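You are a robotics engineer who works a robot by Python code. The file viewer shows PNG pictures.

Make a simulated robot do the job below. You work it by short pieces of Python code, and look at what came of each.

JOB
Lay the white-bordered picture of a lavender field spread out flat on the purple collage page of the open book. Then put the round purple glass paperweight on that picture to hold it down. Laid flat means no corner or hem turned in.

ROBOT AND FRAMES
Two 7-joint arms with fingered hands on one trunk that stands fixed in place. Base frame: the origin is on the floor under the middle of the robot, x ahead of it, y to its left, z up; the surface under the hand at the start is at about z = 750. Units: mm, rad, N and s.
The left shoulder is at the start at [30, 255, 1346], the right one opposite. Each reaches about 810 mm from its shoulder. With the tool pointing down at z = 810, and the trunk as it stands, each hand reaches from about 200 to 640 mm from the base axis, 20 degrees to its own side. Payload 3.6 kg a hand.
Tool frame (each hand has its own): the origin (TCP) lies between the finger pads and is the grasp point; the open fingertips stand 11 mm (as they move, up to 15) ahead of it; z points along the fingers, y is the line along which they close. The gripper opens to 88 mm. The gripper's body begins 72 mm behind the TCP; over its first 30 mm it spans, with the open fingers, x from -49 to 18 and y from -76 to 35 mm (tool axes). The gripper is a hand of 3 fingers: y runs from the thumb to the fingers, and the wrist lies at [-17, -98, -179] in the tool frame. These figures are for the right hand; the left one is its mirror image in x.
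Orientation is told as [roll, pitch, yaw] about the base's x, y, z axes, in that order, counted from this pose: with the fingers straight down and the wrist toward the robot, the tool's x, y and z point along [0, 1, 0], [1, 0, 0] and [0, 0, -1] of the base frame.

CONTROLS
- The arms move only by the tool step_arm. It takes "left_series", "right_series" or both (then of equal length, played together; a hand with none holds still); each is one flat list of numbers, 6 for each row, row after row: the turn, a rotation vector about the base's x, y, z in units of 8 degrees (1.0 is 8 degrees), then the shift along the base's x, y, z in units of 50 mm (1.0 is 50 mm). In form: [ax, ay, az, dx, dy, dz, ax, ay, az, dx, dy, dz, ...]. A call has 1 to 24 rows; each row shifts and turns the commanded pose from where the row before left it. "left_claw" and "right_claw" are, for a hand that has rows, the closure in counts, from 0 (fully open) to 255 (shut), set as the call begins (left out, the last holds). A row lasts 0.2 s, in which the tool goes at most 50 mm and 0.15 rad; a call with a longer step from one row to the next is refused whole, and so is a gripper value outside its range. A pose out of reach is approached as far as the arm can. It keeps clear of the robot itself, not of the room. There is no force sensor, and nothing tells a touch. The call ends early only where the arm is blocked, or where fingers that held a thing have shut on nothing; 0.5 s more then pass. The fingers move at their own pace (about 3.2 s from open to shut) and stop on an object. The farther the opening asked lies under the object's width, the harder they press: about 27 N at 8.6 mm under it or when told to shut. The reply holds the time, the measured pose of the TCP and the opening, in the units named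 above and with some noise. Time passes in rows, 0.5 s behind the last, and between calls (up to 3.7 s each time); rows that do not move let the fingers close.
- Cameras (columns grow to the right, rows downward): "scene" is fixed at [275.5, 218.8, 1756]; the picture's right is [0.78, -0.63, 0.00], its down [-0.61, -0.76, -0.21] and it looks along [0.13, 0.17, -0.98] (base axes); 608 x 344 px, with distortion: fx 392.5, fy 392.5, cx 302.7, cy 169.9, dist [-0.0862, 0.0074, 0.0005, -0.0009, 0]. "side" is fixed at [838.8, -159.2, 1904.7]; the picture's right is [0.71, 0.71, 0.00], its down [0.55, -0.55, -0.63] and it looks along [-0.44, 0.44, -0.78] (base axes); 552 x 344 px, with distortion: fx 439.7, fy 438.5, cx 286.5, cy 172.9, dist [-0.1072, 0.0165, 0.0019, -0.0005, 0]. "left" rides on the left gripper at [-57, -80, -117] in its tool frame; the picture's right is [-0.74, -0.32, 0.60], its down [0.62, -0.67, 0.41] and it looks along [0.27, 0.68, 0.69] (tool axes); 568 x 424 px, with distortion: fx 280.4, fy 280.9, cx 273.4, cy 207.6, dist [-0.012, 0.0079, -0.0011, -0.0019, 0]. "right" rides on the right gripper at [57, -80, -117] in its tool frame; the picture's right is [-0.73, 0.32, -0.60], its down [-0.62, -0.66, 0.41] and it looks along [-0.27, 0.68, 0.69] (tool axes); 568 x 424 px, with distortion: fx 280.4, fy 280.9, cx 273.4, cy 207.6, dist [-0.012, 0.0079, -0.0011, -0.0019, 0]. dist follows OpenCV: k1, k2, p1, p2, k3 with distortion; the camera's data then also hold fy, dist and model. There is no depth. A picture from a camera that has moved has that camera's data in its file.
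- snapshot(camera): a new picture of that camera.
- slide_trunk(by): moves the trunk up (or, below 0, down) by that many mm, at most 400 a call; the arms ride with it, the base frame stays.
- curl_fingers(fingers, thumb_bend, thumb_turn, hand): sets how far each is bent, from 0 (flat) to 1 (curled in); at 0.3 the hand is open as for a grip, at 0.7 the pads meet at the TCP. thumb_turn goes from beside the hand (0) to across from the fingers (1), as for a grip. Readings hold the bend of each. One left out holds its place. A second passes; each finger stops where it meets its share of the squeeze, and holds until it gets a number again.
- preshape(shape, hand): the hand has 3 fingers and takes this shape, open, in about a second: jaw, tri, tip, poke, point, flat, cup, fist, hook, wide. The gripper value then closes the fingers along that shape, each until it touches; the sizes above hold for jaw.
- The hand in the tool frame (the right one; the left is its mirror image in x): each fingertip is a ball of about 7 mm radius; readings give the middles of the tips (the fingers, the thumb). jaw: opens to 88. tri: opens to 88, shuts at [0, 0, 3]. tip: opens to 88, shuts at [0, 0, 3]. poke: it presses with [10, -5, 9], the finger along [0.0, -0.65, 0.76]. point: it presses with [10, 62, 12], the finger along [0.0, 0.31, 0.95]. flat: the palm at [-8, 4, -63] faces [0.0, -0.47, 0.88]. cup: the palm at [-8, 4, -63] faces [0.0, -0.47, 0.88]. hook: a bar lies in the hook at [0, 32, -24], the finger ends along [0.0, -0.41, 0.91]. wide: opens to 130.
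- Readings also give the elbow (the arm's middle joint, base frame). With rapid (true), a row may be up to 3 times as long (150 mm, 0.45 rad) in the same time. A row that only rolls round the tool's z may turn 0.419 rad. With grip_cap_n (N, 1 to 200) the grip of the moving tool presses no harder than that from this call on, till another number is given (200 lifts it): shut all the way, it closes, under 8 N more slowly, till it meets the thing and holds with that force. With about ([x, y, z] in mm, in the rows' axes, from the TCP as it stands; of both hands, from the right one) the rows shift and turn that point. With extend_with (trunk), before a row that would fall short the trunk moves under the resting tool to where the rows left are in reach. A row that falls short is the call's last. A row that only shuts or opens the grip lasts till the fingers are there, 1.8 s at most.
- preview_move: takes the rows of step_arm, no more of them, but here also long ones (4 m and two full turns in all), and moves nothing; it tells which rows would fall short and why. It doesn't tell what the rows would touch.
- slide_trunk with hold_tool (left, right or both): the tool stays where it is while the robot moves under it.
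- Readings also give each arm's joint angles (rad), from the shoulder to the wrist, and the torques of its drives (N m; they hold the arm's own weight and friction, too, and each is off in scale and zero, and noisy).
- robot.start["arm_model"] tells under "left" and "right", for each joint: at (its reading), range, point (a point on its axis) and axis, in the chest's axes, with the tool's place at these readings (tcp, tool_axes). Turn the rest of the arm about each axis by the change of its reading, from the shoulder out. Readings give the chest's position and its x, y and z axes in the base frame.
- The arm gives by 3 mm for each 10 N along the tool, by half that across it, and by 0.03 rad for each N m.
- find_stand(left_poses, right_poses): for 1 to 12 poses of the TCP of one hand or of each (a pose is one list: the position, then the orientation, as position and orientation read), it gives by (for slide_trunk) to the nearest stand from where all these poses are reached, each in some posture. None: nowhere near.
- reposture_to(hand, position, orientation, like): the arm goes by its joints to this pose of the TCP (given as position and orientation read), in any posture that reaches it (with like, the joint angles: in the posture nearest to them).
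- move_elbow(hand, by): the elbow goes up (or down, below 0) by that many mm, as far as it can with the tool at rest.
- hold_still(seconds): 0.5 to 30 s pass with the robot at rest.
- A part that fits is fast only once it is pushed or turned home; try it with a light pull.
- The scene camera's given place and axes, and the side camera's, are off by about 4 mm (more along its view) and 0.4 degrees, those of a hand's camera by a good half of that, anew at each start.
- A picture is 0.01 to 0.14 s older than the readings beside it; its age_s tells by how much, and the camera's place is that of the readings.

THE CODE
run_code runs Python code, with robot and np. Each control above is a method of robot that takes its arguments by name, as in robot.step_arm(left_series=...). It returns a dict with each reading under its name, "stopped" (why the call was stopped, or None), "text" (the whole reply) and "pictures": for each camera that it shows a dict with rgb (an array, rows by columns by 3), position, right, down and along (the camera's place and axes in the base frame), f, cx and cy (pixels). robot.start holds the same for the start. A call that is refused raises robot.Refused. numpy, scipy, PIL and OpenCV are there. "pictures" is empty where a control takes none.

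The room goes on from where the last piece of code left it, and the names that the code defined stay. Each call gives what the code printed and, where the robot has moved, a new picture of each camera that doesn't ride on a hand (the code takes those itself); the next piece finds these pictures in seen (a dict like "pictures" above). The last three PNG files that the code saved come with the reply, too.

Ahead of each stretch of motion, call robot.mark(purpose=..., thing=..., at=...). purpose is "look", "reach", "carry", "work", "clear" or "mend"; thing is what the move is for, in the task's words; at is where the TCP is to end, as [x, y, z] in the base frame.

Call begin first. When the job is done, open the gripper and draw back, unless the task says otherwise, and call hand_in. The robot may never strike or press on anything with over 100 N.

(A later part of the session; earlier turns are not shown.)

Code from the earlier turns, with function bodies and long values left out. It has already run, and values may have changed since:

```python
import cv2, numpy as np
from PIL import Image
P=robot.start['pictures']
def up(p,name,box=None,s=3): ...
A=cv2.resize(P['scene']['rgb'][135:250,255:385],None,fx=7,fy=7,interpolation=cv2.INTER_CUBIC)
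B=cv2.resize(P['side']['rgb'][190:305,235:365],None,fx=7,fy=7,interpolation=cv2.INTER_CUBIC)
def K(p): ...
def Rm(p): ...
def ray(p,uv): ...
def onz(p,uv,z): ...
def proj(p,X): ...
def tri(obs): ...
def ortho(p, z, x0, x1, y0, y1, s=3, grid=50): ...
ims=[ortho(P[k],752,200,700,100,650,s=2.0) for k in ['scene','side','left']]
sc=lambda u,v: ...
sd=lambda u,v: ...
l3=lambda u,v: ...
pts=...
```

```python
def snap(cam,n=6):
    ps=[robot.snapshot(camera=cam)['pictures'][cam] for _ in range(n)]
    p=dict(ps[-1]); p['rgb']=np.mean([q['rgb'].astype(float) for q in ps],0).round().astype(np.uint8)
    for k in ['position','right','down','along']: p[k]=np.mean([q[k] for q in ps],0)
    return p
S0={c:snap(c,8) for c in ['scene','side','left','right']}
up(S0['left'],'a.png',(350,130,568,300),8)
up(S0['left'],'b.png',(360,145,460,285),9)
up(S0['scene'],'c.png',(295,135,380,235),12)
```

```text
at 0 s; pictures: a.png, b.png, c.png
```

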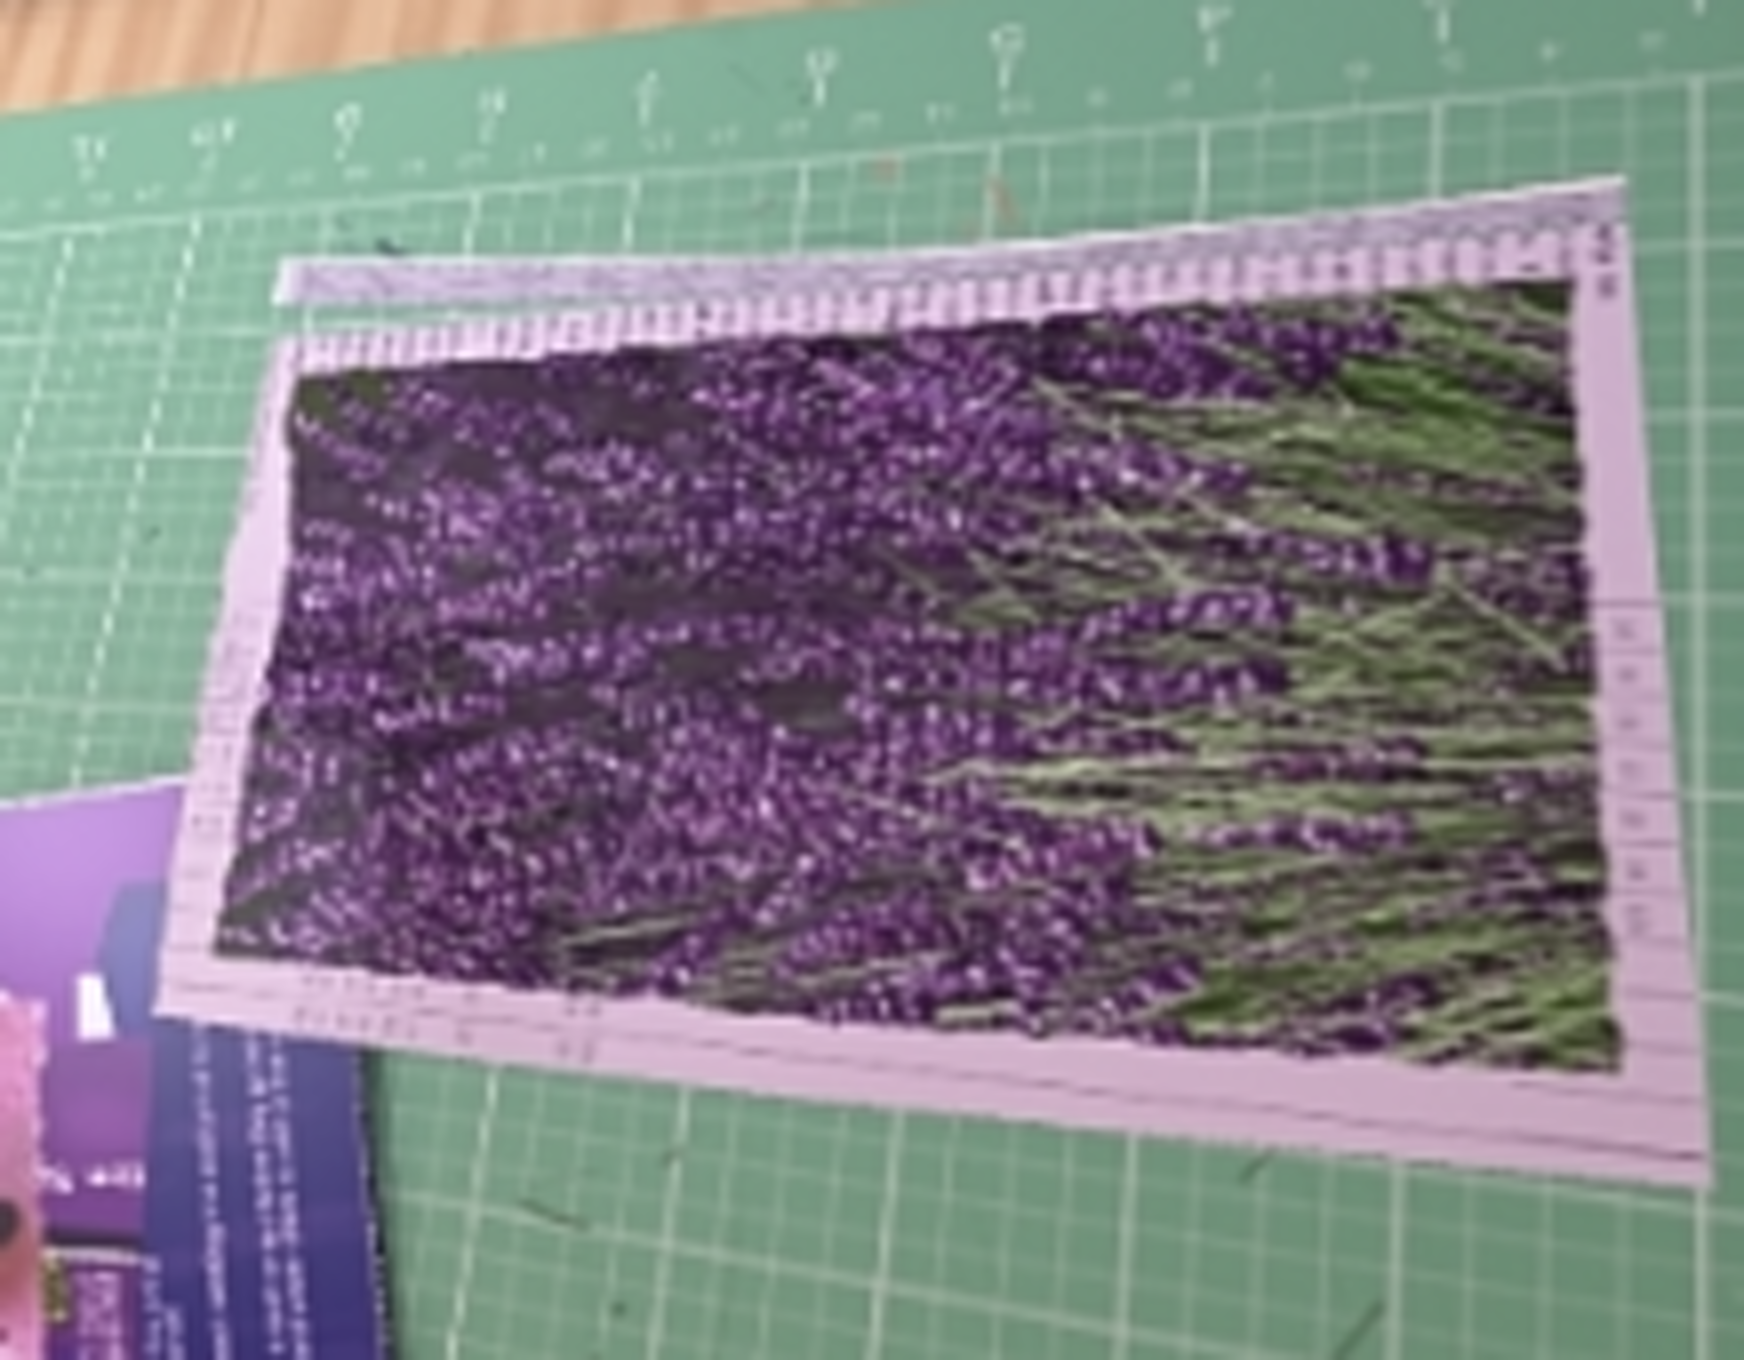

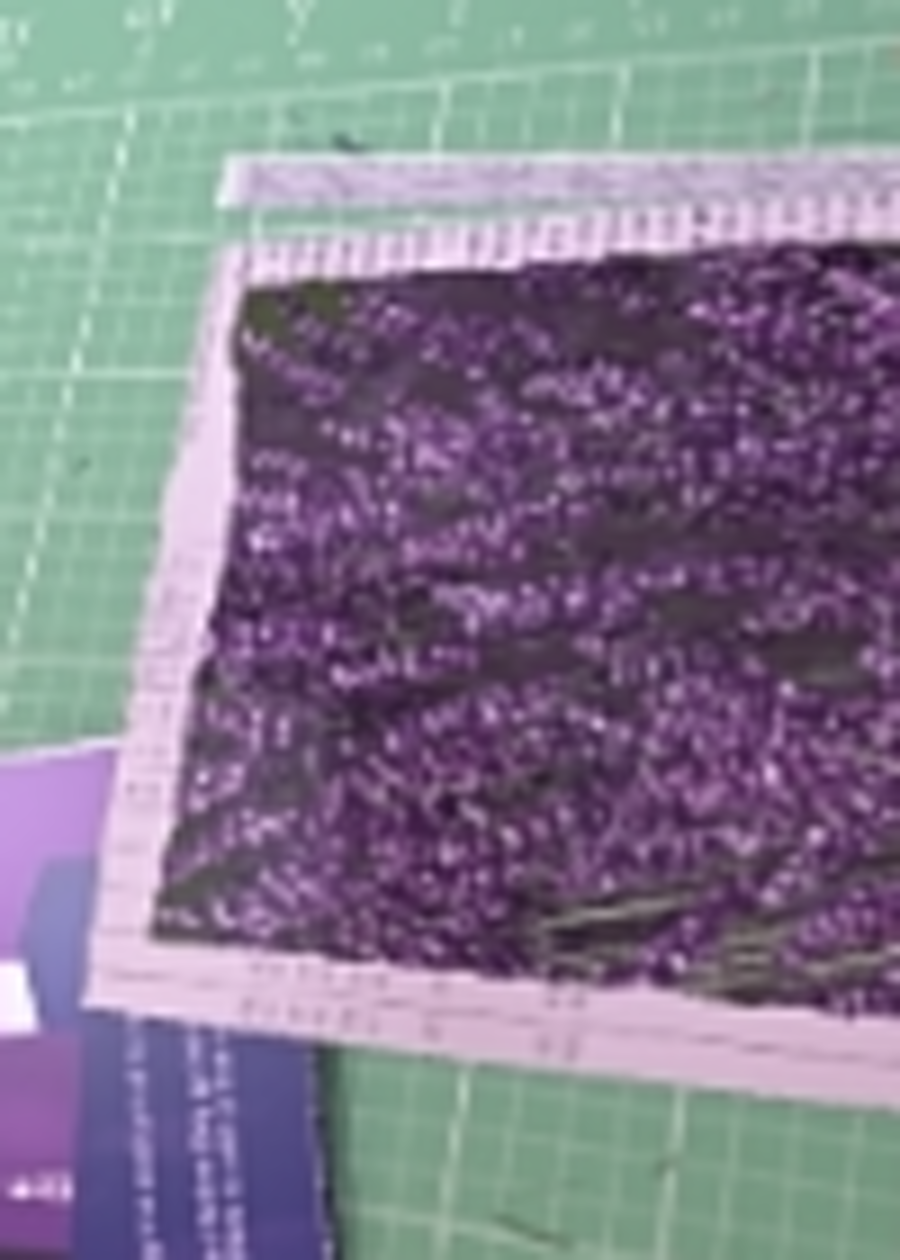

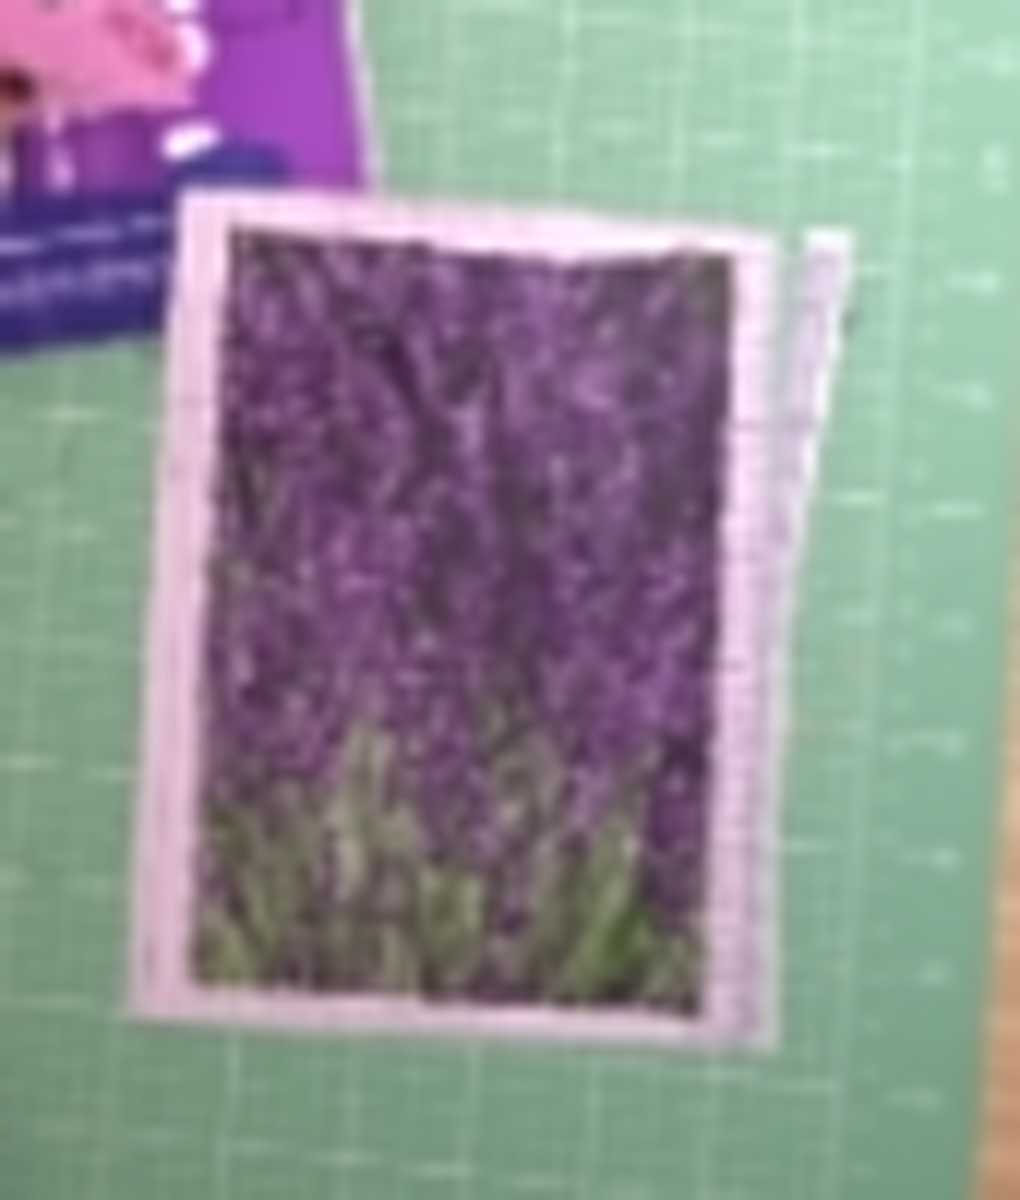

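```python
from scipy import optimize, ndimage
def gridfit(p,z,x0,x1,y0,y1):
    s=2.
    im=ortho(p,z,x0,x1,y0,y1,s=s,grid=0).astype(float)
    r,g,b=im[...,0],im[...,1],im[...,2]
    m=ndimage.binary_erosion(ndimage.binary_closing((g>r+12)&(g>b+5)&(g>80),iterations=3),iterations=8)
    hp=(r-ndimage.gaussian_filter(r,4))*m
    xs=x1-np.arange(im.shape[0])/s; ys=y1-np.arange(im.shape[1])/s
    X,Y=np.meshgrid(xs,ys,indexing='ij'); X=X[m];Y=Y[m];h=hp[m]
    out=[]
    for a0 in (45,135):
        def f(q):
            a=np.radians(q[0]); t=(X*np.cos(a)+Y*np.sin(a))/q[1]
            return -sum(abs(np.sum(h*np.exp(2j*np.pi*k*t))) for k in (1,2,3,4))/len(h)
        best=min(((f((a,d)),a,d) for a in np.arange(a0-3,a0+3.1,0.75) for d in np.arange(23,28,0.25)))
        o=optimize.minimize(f,best[1:],method='Nelder-Mead'); out.append((o.x.round(3),round(o.fun,2)))
    return out
print(gridfit(S0['left'],752,240,660,150,560))
print(S0['left']['position'])
Image.fromarray(ortho(S0['side'],764,200,700,330,800,s=2.2)).save('a.png')
A=cv2.resize(S0['scene']['rgb'][208:253,258:303],None,fx=18,fy=18,interpolation=cv2.INTER_CUBIC)
B=cv2.resize(S0['side']['rgb'][197:242,240:285],None,fx=18,fy=18,interpolation=cv2.INTER_CUBIC)
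Image.fromarray(np.hstack([A,B])).save('b.png')
up(S0['left'],'c.png',(520,310,568,390),12)
for yaw in (0,0.4,0.7,1.0):
    print(yaw,robot.find_stand(left_poses=[[458,400,768,0,0,yaw],[460,640,768,0,0,yaw+0.2],[272,305,768,0,0,yaw],[462,540,772,0,0,yaw]])['text'])
```

```text
[(array([45.008, 25.47 ]), np.float64(-3.55)), (array([134.952,  25.433]), np.float64(-3.16))]
[ 286.7  368.9 1110.1]
0 by: None
0.4 by: -100.0
0.7 by: -100.0
1.0 by: -100.0
at 0 s; pictures: scene, side, a.png, b.png, c.png
```

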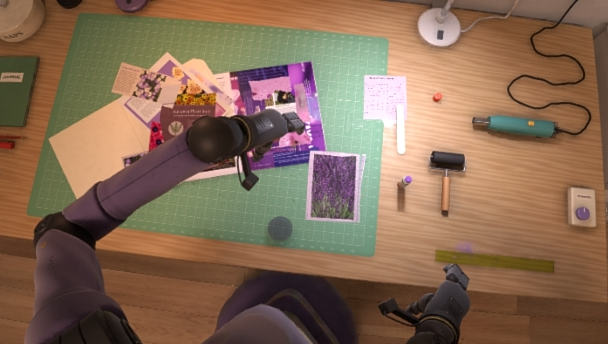

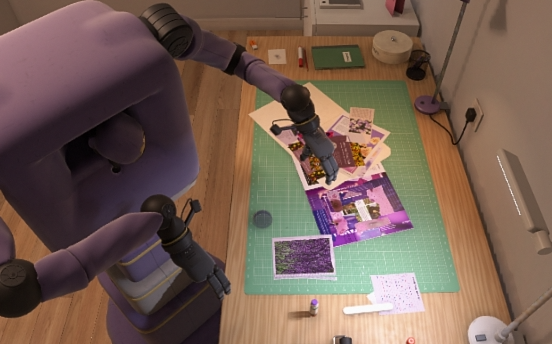

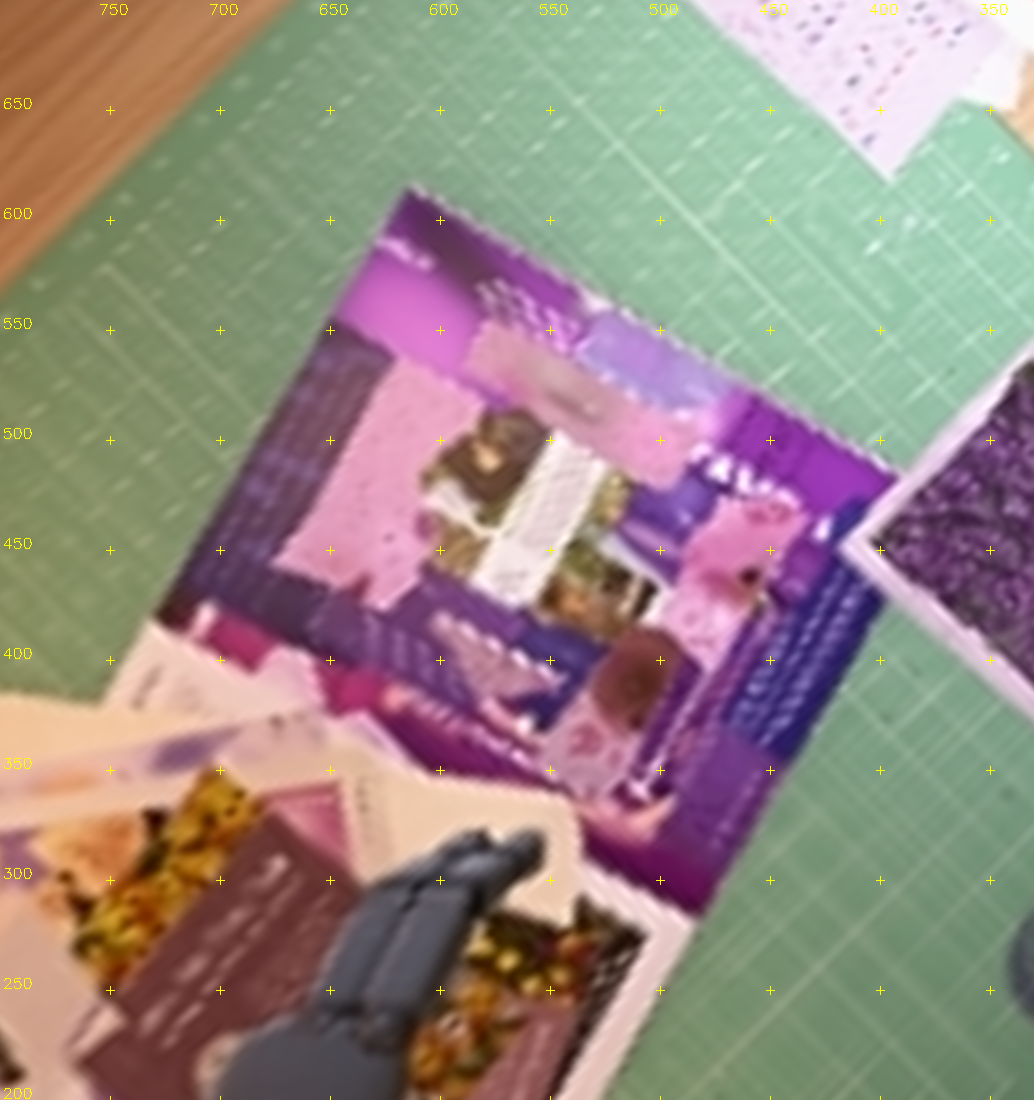

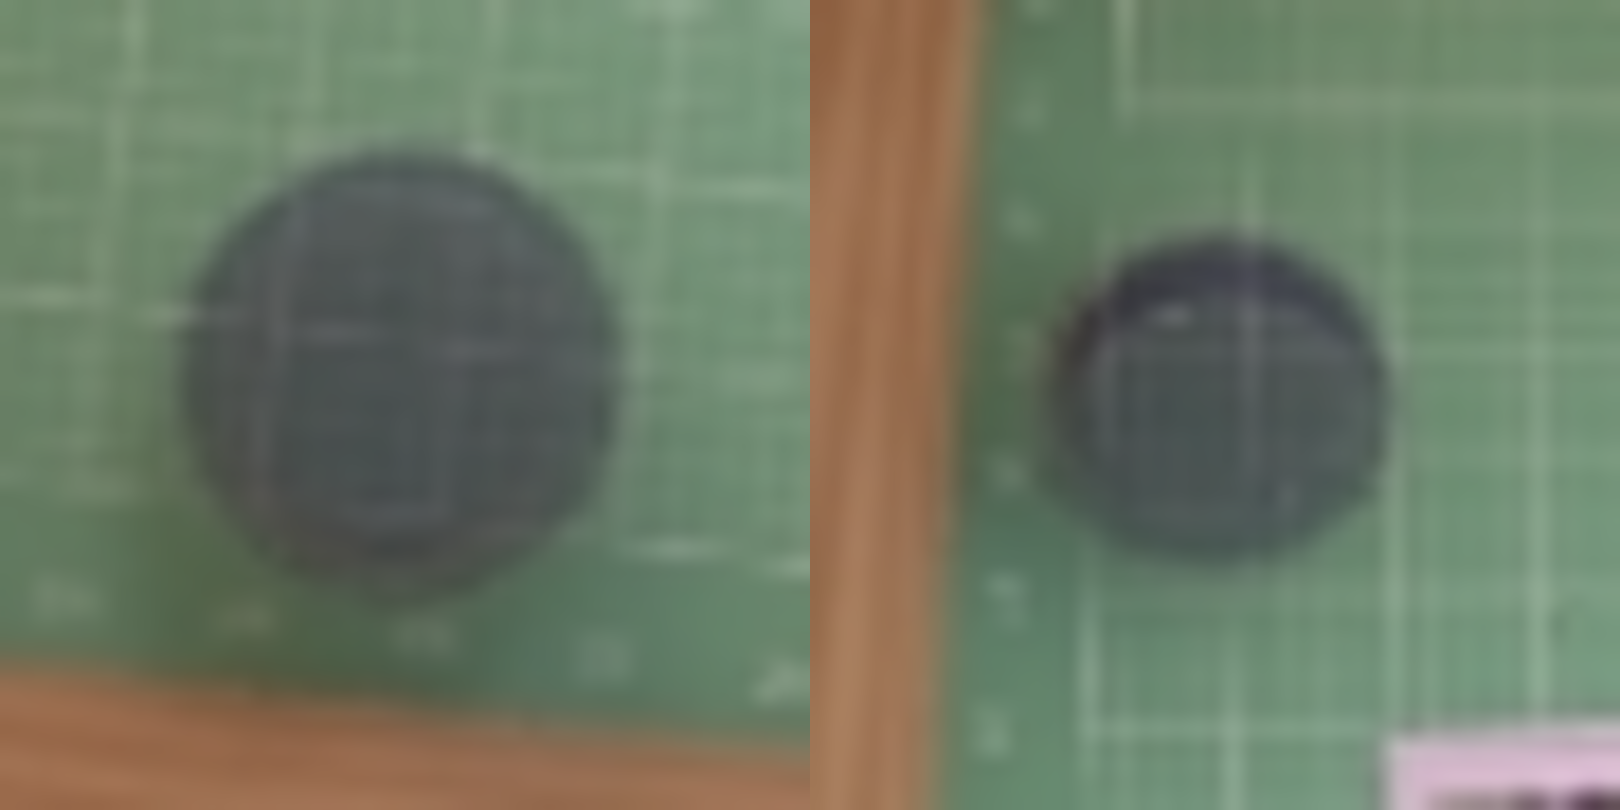

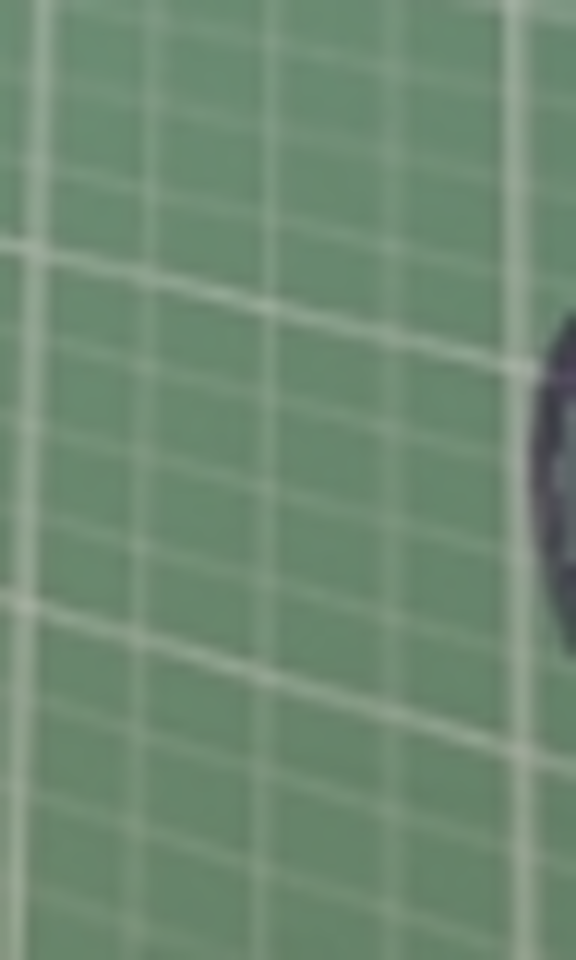

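```python
from scipy.spatial.transform import Rotation as Ro
r=robot.snapshot(camera='left'); print(r.keys()); print(r['text'])
R0=np.array([[0,1,0],[1,0,0],[0,0,-1.]]).T
def Rb(rpy): return Ro.from_euler('xyz',rpy)
def Rt(rpy): return Rb(rpy).as_matrix()@R0
def rows_from(poses):
    out=[]
    for (p0,r0),(p1,r1) in zip(poses[:-1],poses[1:]):
        out+=list((Rb(r1)*Rb(r0).inv()).as_rotvec()/np.radians(8))+list((np.array(p1)-np.array(p0))/50)
    return [float(v) for v in out]
def ease(n): t=np.linspace(0,1,n+1); return t*t*(3-2*t)
def line(p0,r0,p1,r1,n):
    p0,r0,p1,r1=map(lambda a:np.array(a,float),(p0,r0,p1,r1))
    return [(p0+(p1-p0)*s,r0+(r1-r0)*s) for s in ease(n)]
tipf=np.array([0,89,-18.])
cur=(np.array([366.3,425.8,992.4]),np.zeros(3))
for yaw in (0.5,0.7,0.85):
  for pitch in (0,0.17):
    ra=[0,pitch,yaw]; rb=[0,pitch,yaw+0.21]
    pa=np.array([458,391,767])-Rt(ra)@tipf; pb=np.array([458,627,767])-Rt(rb)@tipf
    ps=line(*cur,pa,ra,10)+line(pa,ra,pb,rb,10)[1:]
    print(yaw,pitch,pa.round(),pb.round(),robot.preview_move(left_series=rows_from(ps))['text'])
  print(robot.find_stand(left_poses=[[272,305,765,0,0,yaw],[460,538,772,0,0,yaw]])['text'])
```

```text
dict_keys(['stopped', 'text', 'taken', 'pictures'])
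taken
0.5 0 [380. 348. 749.] [391. 569. 749.] every row is in reach
left fingertips at the last pose, as now bent (base frame): [[434.0, 594.0, 748.0], [421.0, 610.0, 748.0], [351.0, 535.0, 750.0]]
0.5 0.17 [378. 347. 764.] [389. 568. 764.] every row is in reach
left fingertips at the last pose, as now bent (base frame): [[432.0, 592.0, 755.0], [419.0, 607.0, 755.0], [350.0, 534.0, 774.0]]
by: -100.0
0.7 0 [390. 334. 749.] [403. 557. 749.] every row is in reach
left fingertips at the last pose, as now bent (base frame): [[441.0, 591.0, 748.0], [426.0, 603.0, 748.0], [371.0, 516.0, 750.0]]
0.7 0.17 [389. 333. 764.] [402. 555. 764.] every row is in reach
left fingertips at the last pose, as now bent (base frame): [[440.0, 588.0, 755.0], [424.0, 601.0, 755.0], [370.0, 515.0, 774.0]]
by: -100.0
0.85 0 [399. 324. 749.] [414. 549. 749.] every row is in reach
left fingertips at the last pose, as now bent (base frame): [[447.0, 589.0, 748.0], [430.0, 599.0, 748.0], [389.0, 505.0, 750.0]]
0.85 0.17 [398. 323. 764.] [414. 548. 764.] every row is in reach
left fingertips at the last pose, as now bent (base frame): [[446.0, 586.0, 755.0], [428.0, 596.0, 755.0], [388.0, 504.0, 774.0]]
by: -100.0
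at 0 s; pictures: scene, side
```

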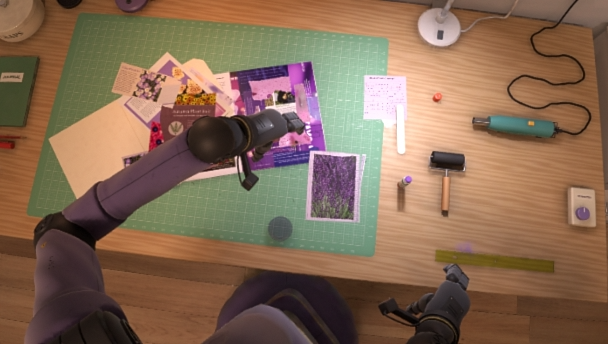

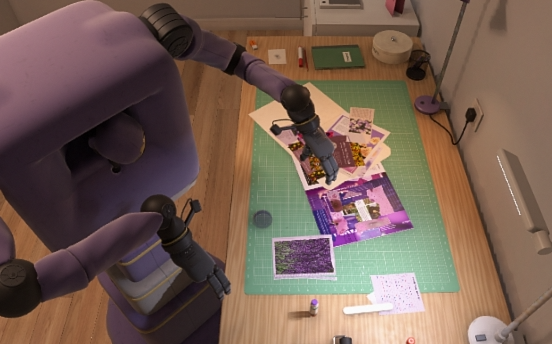

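```python
def show(r):
    print(r['stopped'],{k:r[k] for k in r if k.startswith('left_') or k in('time_s','chest position')})
LOG=[]
ra=np.array([0,0.12,0.72])
robot.mark(purpose='reach',thing='picture of a lavender field',at=[float(v) for v in (np.array([458,391,767])-Rt(ra)@tipf).round()])
r=robot.slide_trunk(by=-100); print(r['text']); LOG.append(r)
r=robot.preshape(shape='flat',hand='left'); show(r); LOG.append(r)
ft=np.array(r['left_fingertips']); tipf=ft[:2].mean(0)
print('tips rel. base',(Rt(ra)@ft.T).T.round(1))
S1={c:snap(c,6) for c in ['scene','side','left']}
up(S1['left'],'a.png',None,3)
```

```text
time_s: 1.8
left_position: [365.8, 426.0, 894.0]
left_orientation: [-0.002, 0.001, 0.001]
left_gripper_width: 87.7
left_shape: jaw
left_bend: [0.3, 0.3, 0.97]
left_fingertips: [[-9.9, 51.3, 2.8], [9.8, 50.7, 2.9], [-0.4, -50.8, 1.3]]
left_joint angles: [-0.377, 0.805, 0.311, 2.157, 0.714, -1.112, 0.253]
left_joint torques: [3.1, 6.75, 4.61, 3.46, -0.17, 0.52, -0.01]
left_elbow: [-17.4, 487.8, 1044.0]
right_position: [412.1, 17.7, 903.2]
right_orientation: [-0.002, 0.002, 0.001]
right_gripper_width: 87.7
right_shape: jaw
right_bend: [0.3, 0.3, 0.97]
right_fingertips: [[10.4, 51.1, 3.6], [-10.4, 50.8, 2.7], [0.0, -51.1, 0.9]]
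right_joint angles: [1.522, 0.106, -1.998, 1.873, -2.457, 1.426, -1.131]
right_joint torques: [13.46, -1.02, 5.26, 0.4, -0.59, 0.08, 0.06]
right_elbow: [355.4, -261.5, 1197.8]
trunk travel left (down, up): [-388.0, 369.0]
chest position: [29.8, 1.6, 1246.9]
chest axes: [[0.9974, -0.0001, -0.0715], [0.0, 1.0, -0.0011], [0.0715, 0.0011, 0.9974]]
None {'time_s': 2.7, 'left_position': [367.0, 426.3, 892.8], 'left_orientation': [-0.002, 0.001, 0.003], 'left_gripper_width': 82.5, 'left_shape': 'flat', 'left_bend': [0.05, 0.33, 0.11], 'left_fingertips': [[-9.7, 84.0, -13.3], [9.7, 84.0, -13.0], [-41.6, 43.8, -38.0]], 'left_joint angles': [-0.375, 0.805, 0.309, 2.155, 0.714, -1.112, 0.253], 'left_joint torques': [2.36, 7.05, 5.05, 3.49, -0.07, 0.51, 0.06], 'left_elbow': [-18.0, 485.1, 1045.4], 'chest position': [30.3, 1.7, 1246.8]}
tips rel. base [[70.3 48.7  3.1]
 [57.5 63.3  2.9]
 [63.5  0.4 32.5]]
at 3 s; pictures: scene, side, a.png
```

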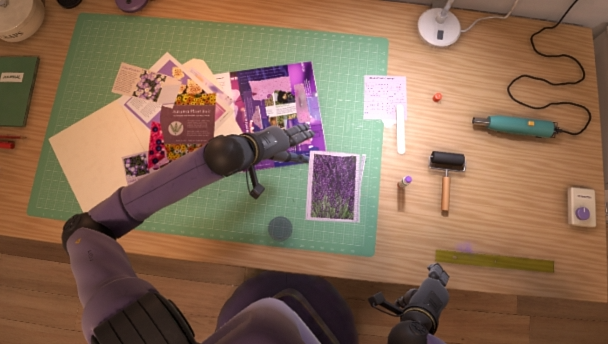

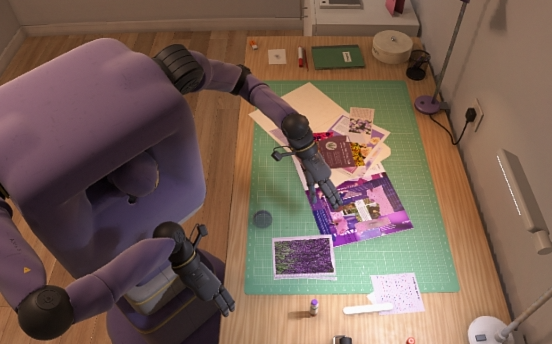

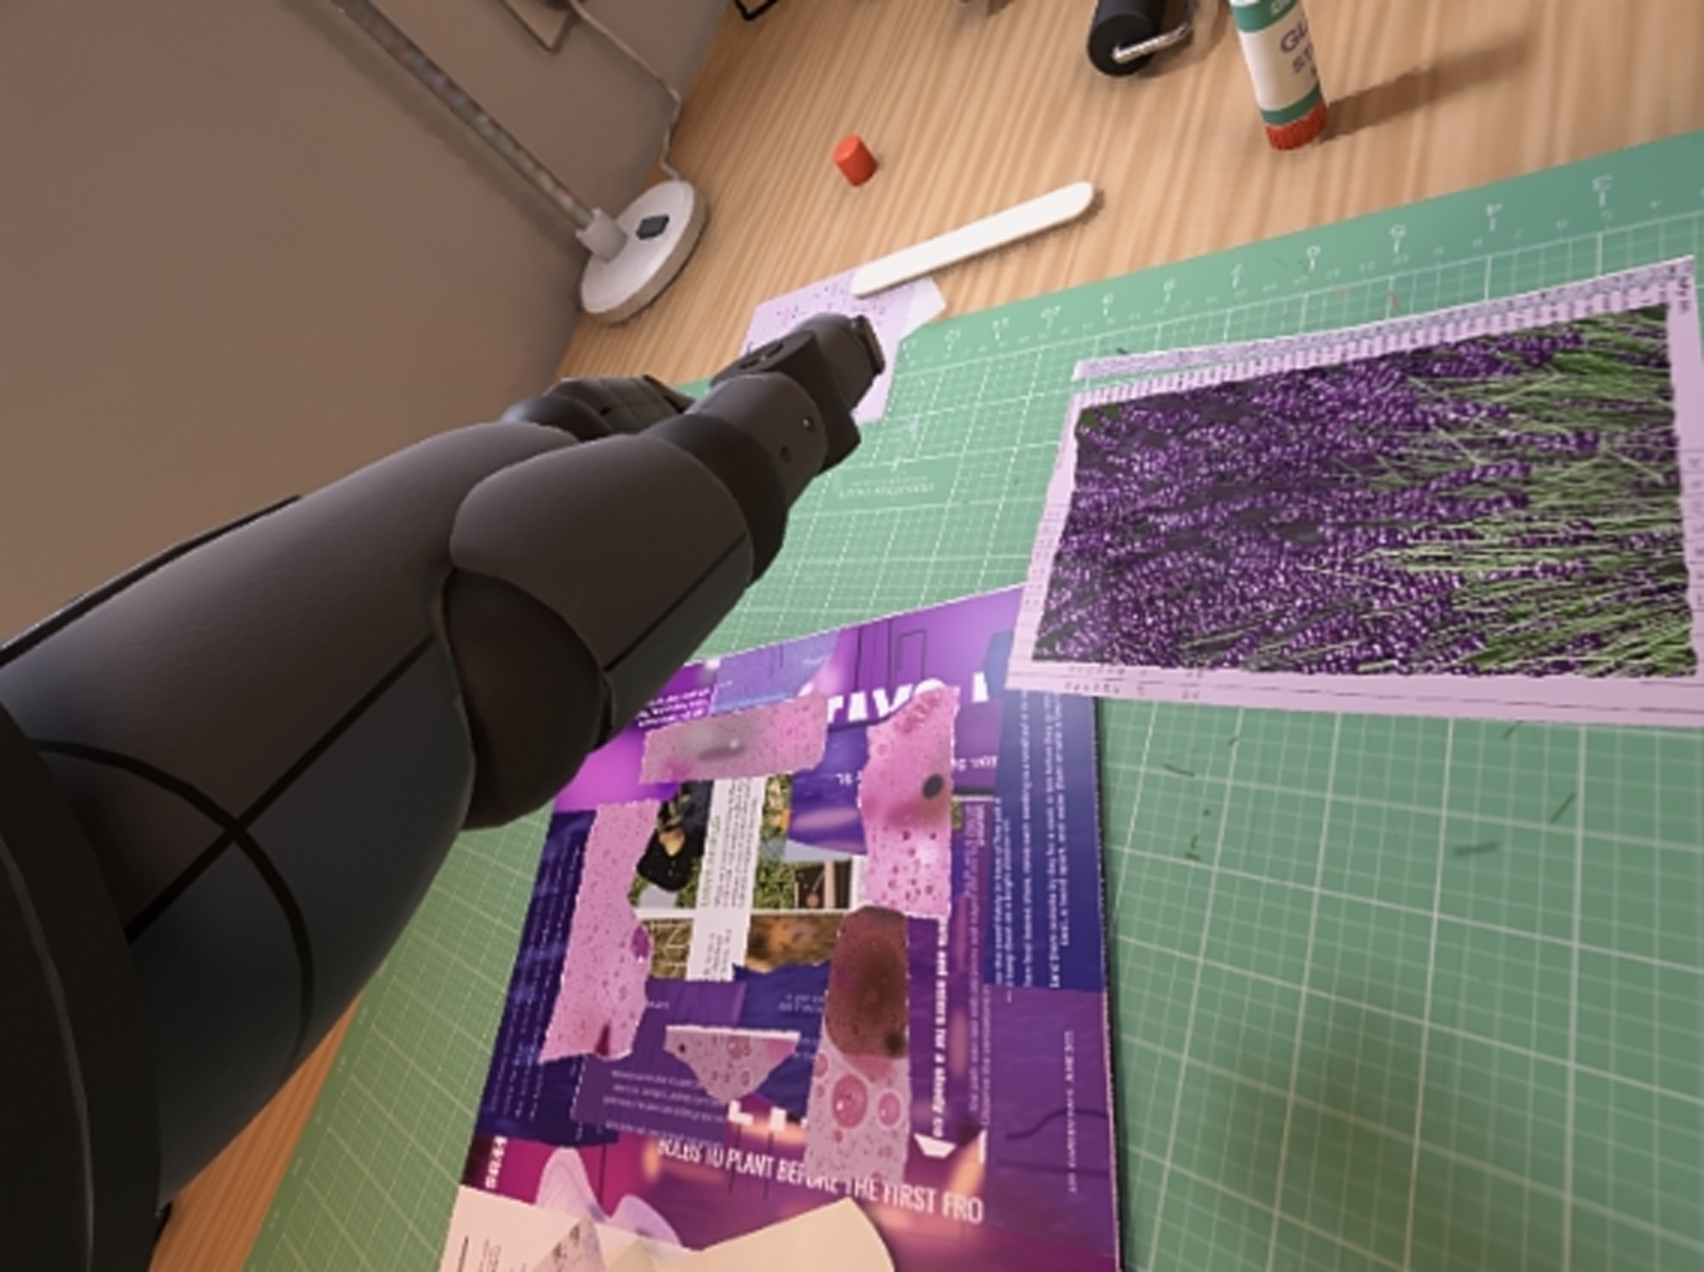

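```python
cmd=[np.array([366.4,426.0,893.2]),np.zeros(3)]
def go(poses,claw=None,**kw):
    global cmd
    a=dict(left_series=rows_from(poses),**kw)
    if claw is not None: a['left_claw']=claw
    r=robot.step_arm(**a); cmd=[np.array(poses[-1][0],float),np.array(poses[-1][1],float)]
    LOG.append(r); show(r); print('cmd',cmd[0].round(1),cmd[1].round(3),'err',(np.array(r['left_position'])-cmd[0]).round(1))
    print('tips',(np.array(r['left_position'])+(Rt(r['left_orientation'])@np.array(r['left_fingertips']).T).T).round(1).tolist())
    return r
ph=np.array([458,391,793.])-Rt(ra)@tipf
ps=line(*cmd,ph,ra,9)
print(robot.preview_move(left_series=rows_from(ps))['text'])
r=go(ps)
S2={c:snap(c,6) for c in ['scene','side','left']}
up(S2['left'],'a.png',None,3)
```

```text
every row is in reach
left fingertips at the last pose, as now bent (base frame): [[464.0, 383.0, 794.0], [450.0, 398.0, 794.0], [457.0, 335.0, 825.0]]
None {'time_s': 5.6, 'left_position': [392.5, 334.4, 791.7], 'left_orientation': [-0.003, 0.122, 0.72], 'left_gripper_width': 0.0, 'left_shape': 'flat', 'left_bend': [0.0, 0.32, 0.0], 'left_fingertips': [[-9.6, 89.4, -18.5], [9.4, 89.6, -18.8], [-34.9, 46.6, -38.9]], 'left_joint angles': [-0.051, 0.298, -0.086, 1.958, -0.115, -1.464, 0.888], 'left_joint torques': [4.3, 2.38, 1.78, 5.14, -0.41, 0.21, 0.04], 'left_elbow': [39.4, 347.7, 945.6], 'chest position': [29.3, 0.6, 1245.8]}
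cmd [394.1 335.  790. ] [0.   0.12 0.72] err [-1.6 -0.6  1.7]
tips [[467.2, 387.2, 799.2], [454.8, 401.7, 799.4], [453.8, 341.9, 824.7]]
at 6 s; pictures: scene, side, a.png
```

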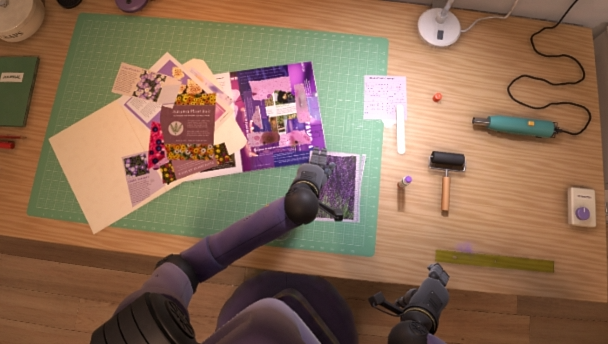

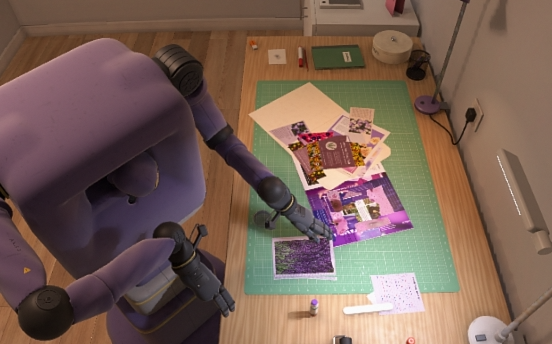

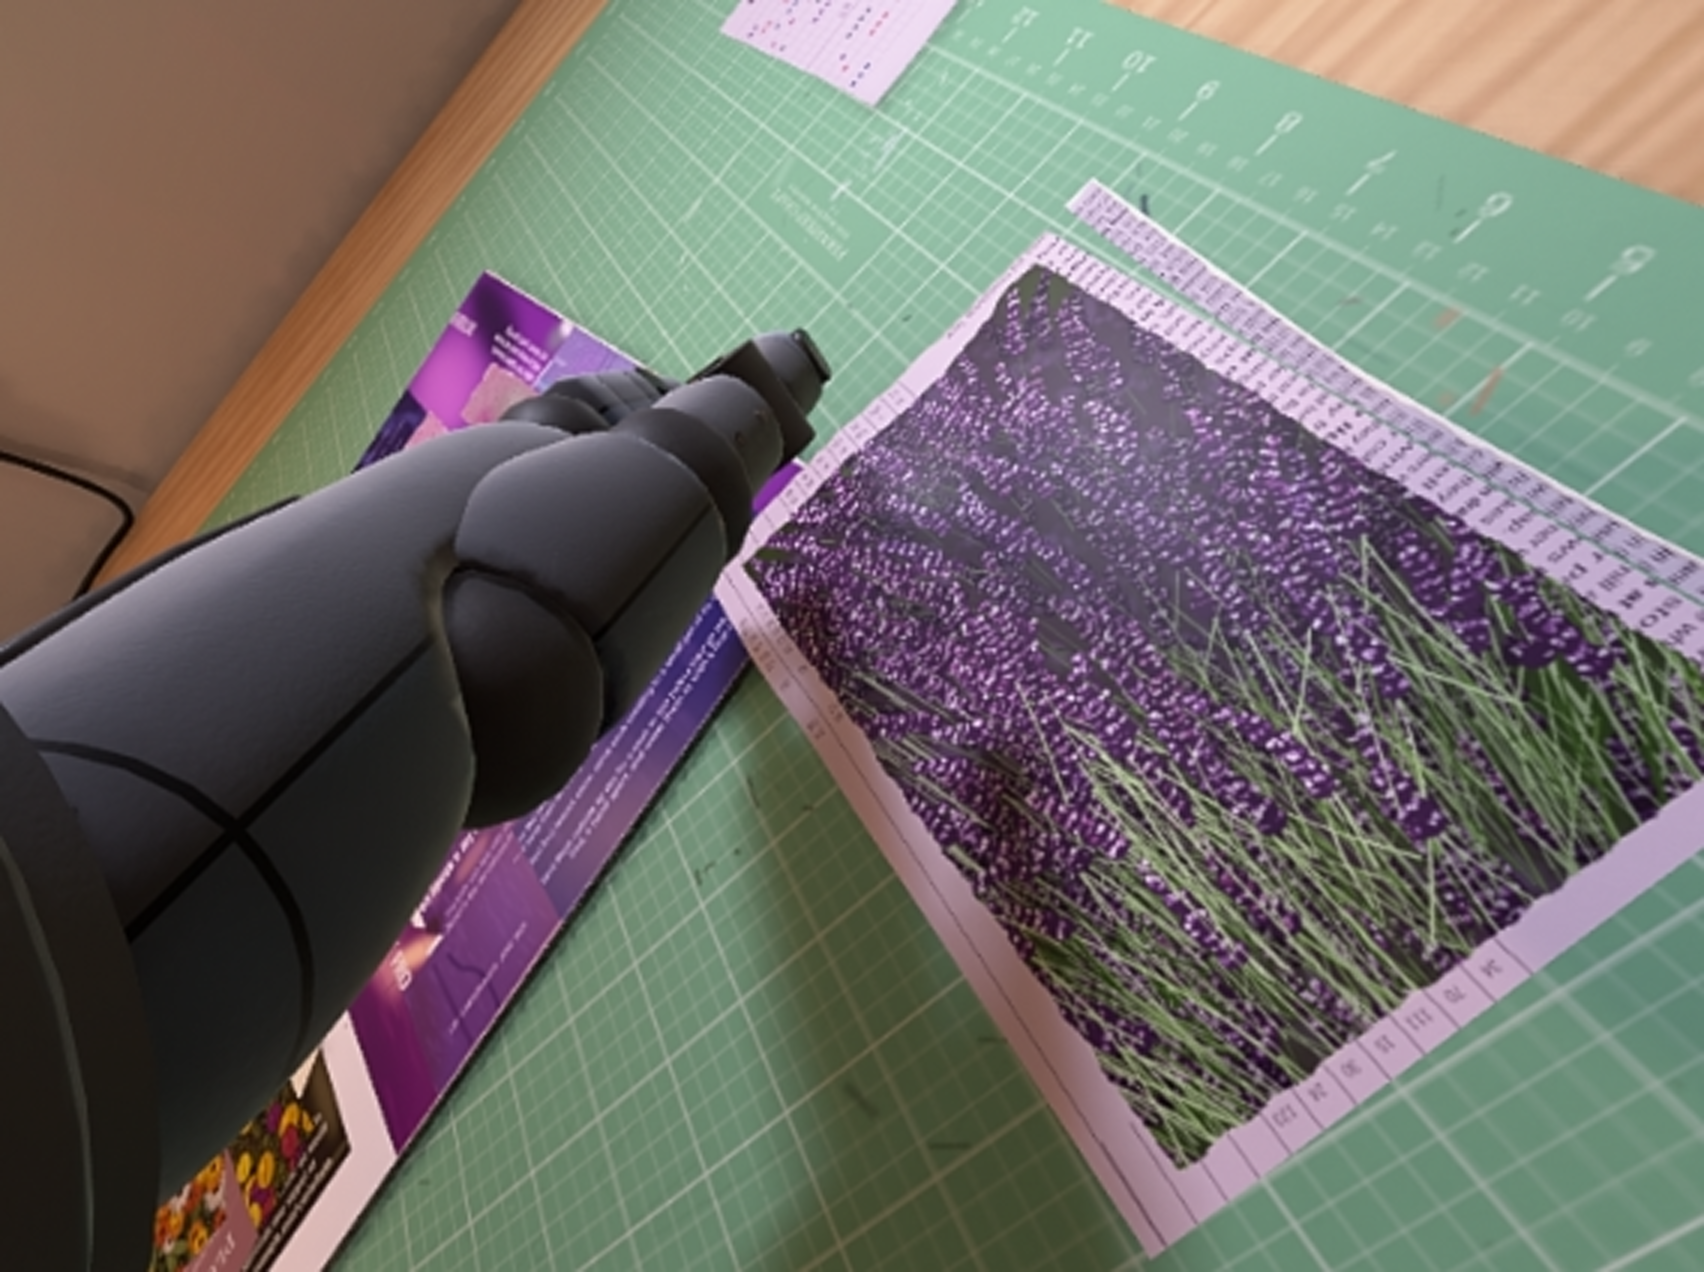

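```python
def handmask(kind):
    m=np.ones((424,568),np.uint8)
    poly={'jaw':[(0,620),(300,480),(500,400),(600,380),(720,420),(860,570),(800,680),(830,860),(960,930),(1050,1080),(1050,1170),(950,1175),(830,1125),(650,1000),(460,880),(170,1220),(170,1272),(0,1272)],
          'flat':[(0,620),(300,480),(500,395),(560,365),(700,355),(830,300),(900,340),(870,450),(790,560),(620,750),(470,850),(400,960),(170,1220),(170,1272),(0,1272)]}[kind]
    cv2.fillPoly(m,[np.array(poly,np.int32)//3],0); return cv2.erode(m,np.ones((5,5)))
def match(pa,ma,pb,mb,z,box,s=2.,w=14,sr=14,step=14,th=0.8):
    x0,x1,y0,y1=box
    def prep(p,m):
        g=cv2.cvtColor(ortho(p,z,*box,s=s,grid=0),cv2.COLOR_RGB2GRAY).astype(np.float32)
        q=dict(p); q['rgb']=m*255; mm=ortho(q,z,*box,s=s,grid=0)>250
        return cv2.GaussianBlur(g,(0,0),1.2)-cv2.GaussianBlur(g,(0,0),6),mm
    A,MA=prep(pa,ma);B,MB=prep(pb,mb);out=[]
    for i in range(w+sr,A.shape[0]-w-sr-1,step):
        for j in range(w+sr,A.shape[1]-w-sr-1,step):
            if not MA[i-w:i+w+1,j-w:j+w+1].all() or not MB[i-w-5:i+w+6,j-w-5:j+w+6].all(): continue
            T=A[i-w:i+w+1,j-w:j+w+1]; gy,gx=np.gradient(T)
            e=np.linalg.eigvalsh([[np.mean(gx*gx),np.mean(gx*gy)],[np.mean(gx*gy),np.mean(gy*gy)]])
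            if e[0]<0.4 or e[0]/e[1]<0.15: continue
            C=cv2.matchTemplate(B[i-w-sr:i+w+sr+1,j-w-sr:j+w+sr+1],T,cv2.TM_CCOEFF_NORMED)
            a,b=np.unravel_index(C.argmax(),C.shape)
            if C[a,b]<th or a in(0,2*sr) or b in(0,2*sr): continue
            da=0.5*(C[a-1,b]-C[a+1,b])/(C[a-1,b]-2*C[a,b]+C[a+1,b]); db=0.5*(C[a,b-1]-C[a,b+1])/(C[a,b-1]-2*C[a,b]+C[a,b+1])
            Xa=[x1-i/s,y1-j/s,z]; Xb=[x1-(i+a+da-sr)/s,y1-(j+b+db-sr)/s,z]
            out.append((proj(pa,Xa)[0],proj(pb,Xb)[0],Xa))
    return out
box=(250,660,160,720)
V=[S0['left'],S1['left'],S2['left']];Mk=[handmask('jaw'),handmask('flat'),handmask('flat')]
MM={(a,b):match(V[a],Mk[a],V[b],Mk[b],755,box,sr=10) for a,b in [(0,1),(0,2),(1,2)]}
for k,(ab) in enumerate([(0,2),(1,2)]):
    im=ortho(V[ab[0]],755,*box,s=3,grid=0); im=(im*0.6).astype(np.uint8)
    rs=[]
    for n,(ua,ub,Xa) in enumerate(MM[ab]):
        X,e=tri([(V[ab[0]],ua),(V[ab[1]],ub)]); rs.append(e[0])
        if round((720-Xa[1])/7)%2==0: cv2.putText(im,'%.1f'%(X[2]-750),(int((720-Xa[1])*3)-12,int((660-Xa[0])*3)+4),0,0.42,(255,255,0),1)
    print(ab,len(rs),np.median(rs)); Image.fromarray(im).save('ab'[k]+'.png')
print(gridfit(V[1],752,240,660,150,560),V[1]['position']);print(gridfit(V[2],752,240,660,150,560),V[2]['position'])
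up(S1['left'],'c.png',(470,70,568,130),14)
```

```text
(0, 2) 865 0.4
(1, 2) 841 0.3
[(array([45.112, 25.406]), np.float64(-3.3)), (array([135.079,  25.409]), np.float64(-3.21))] [ 287.   369.2 1010. ]
[(array([45.022, 25.084]), np.float64(-3.22)), (array([135.013,  25.096]), np.float64(-3.99))] [382.6 247.4 916.1]
at 6 s; pictures: a.png, b.png, c.png
```

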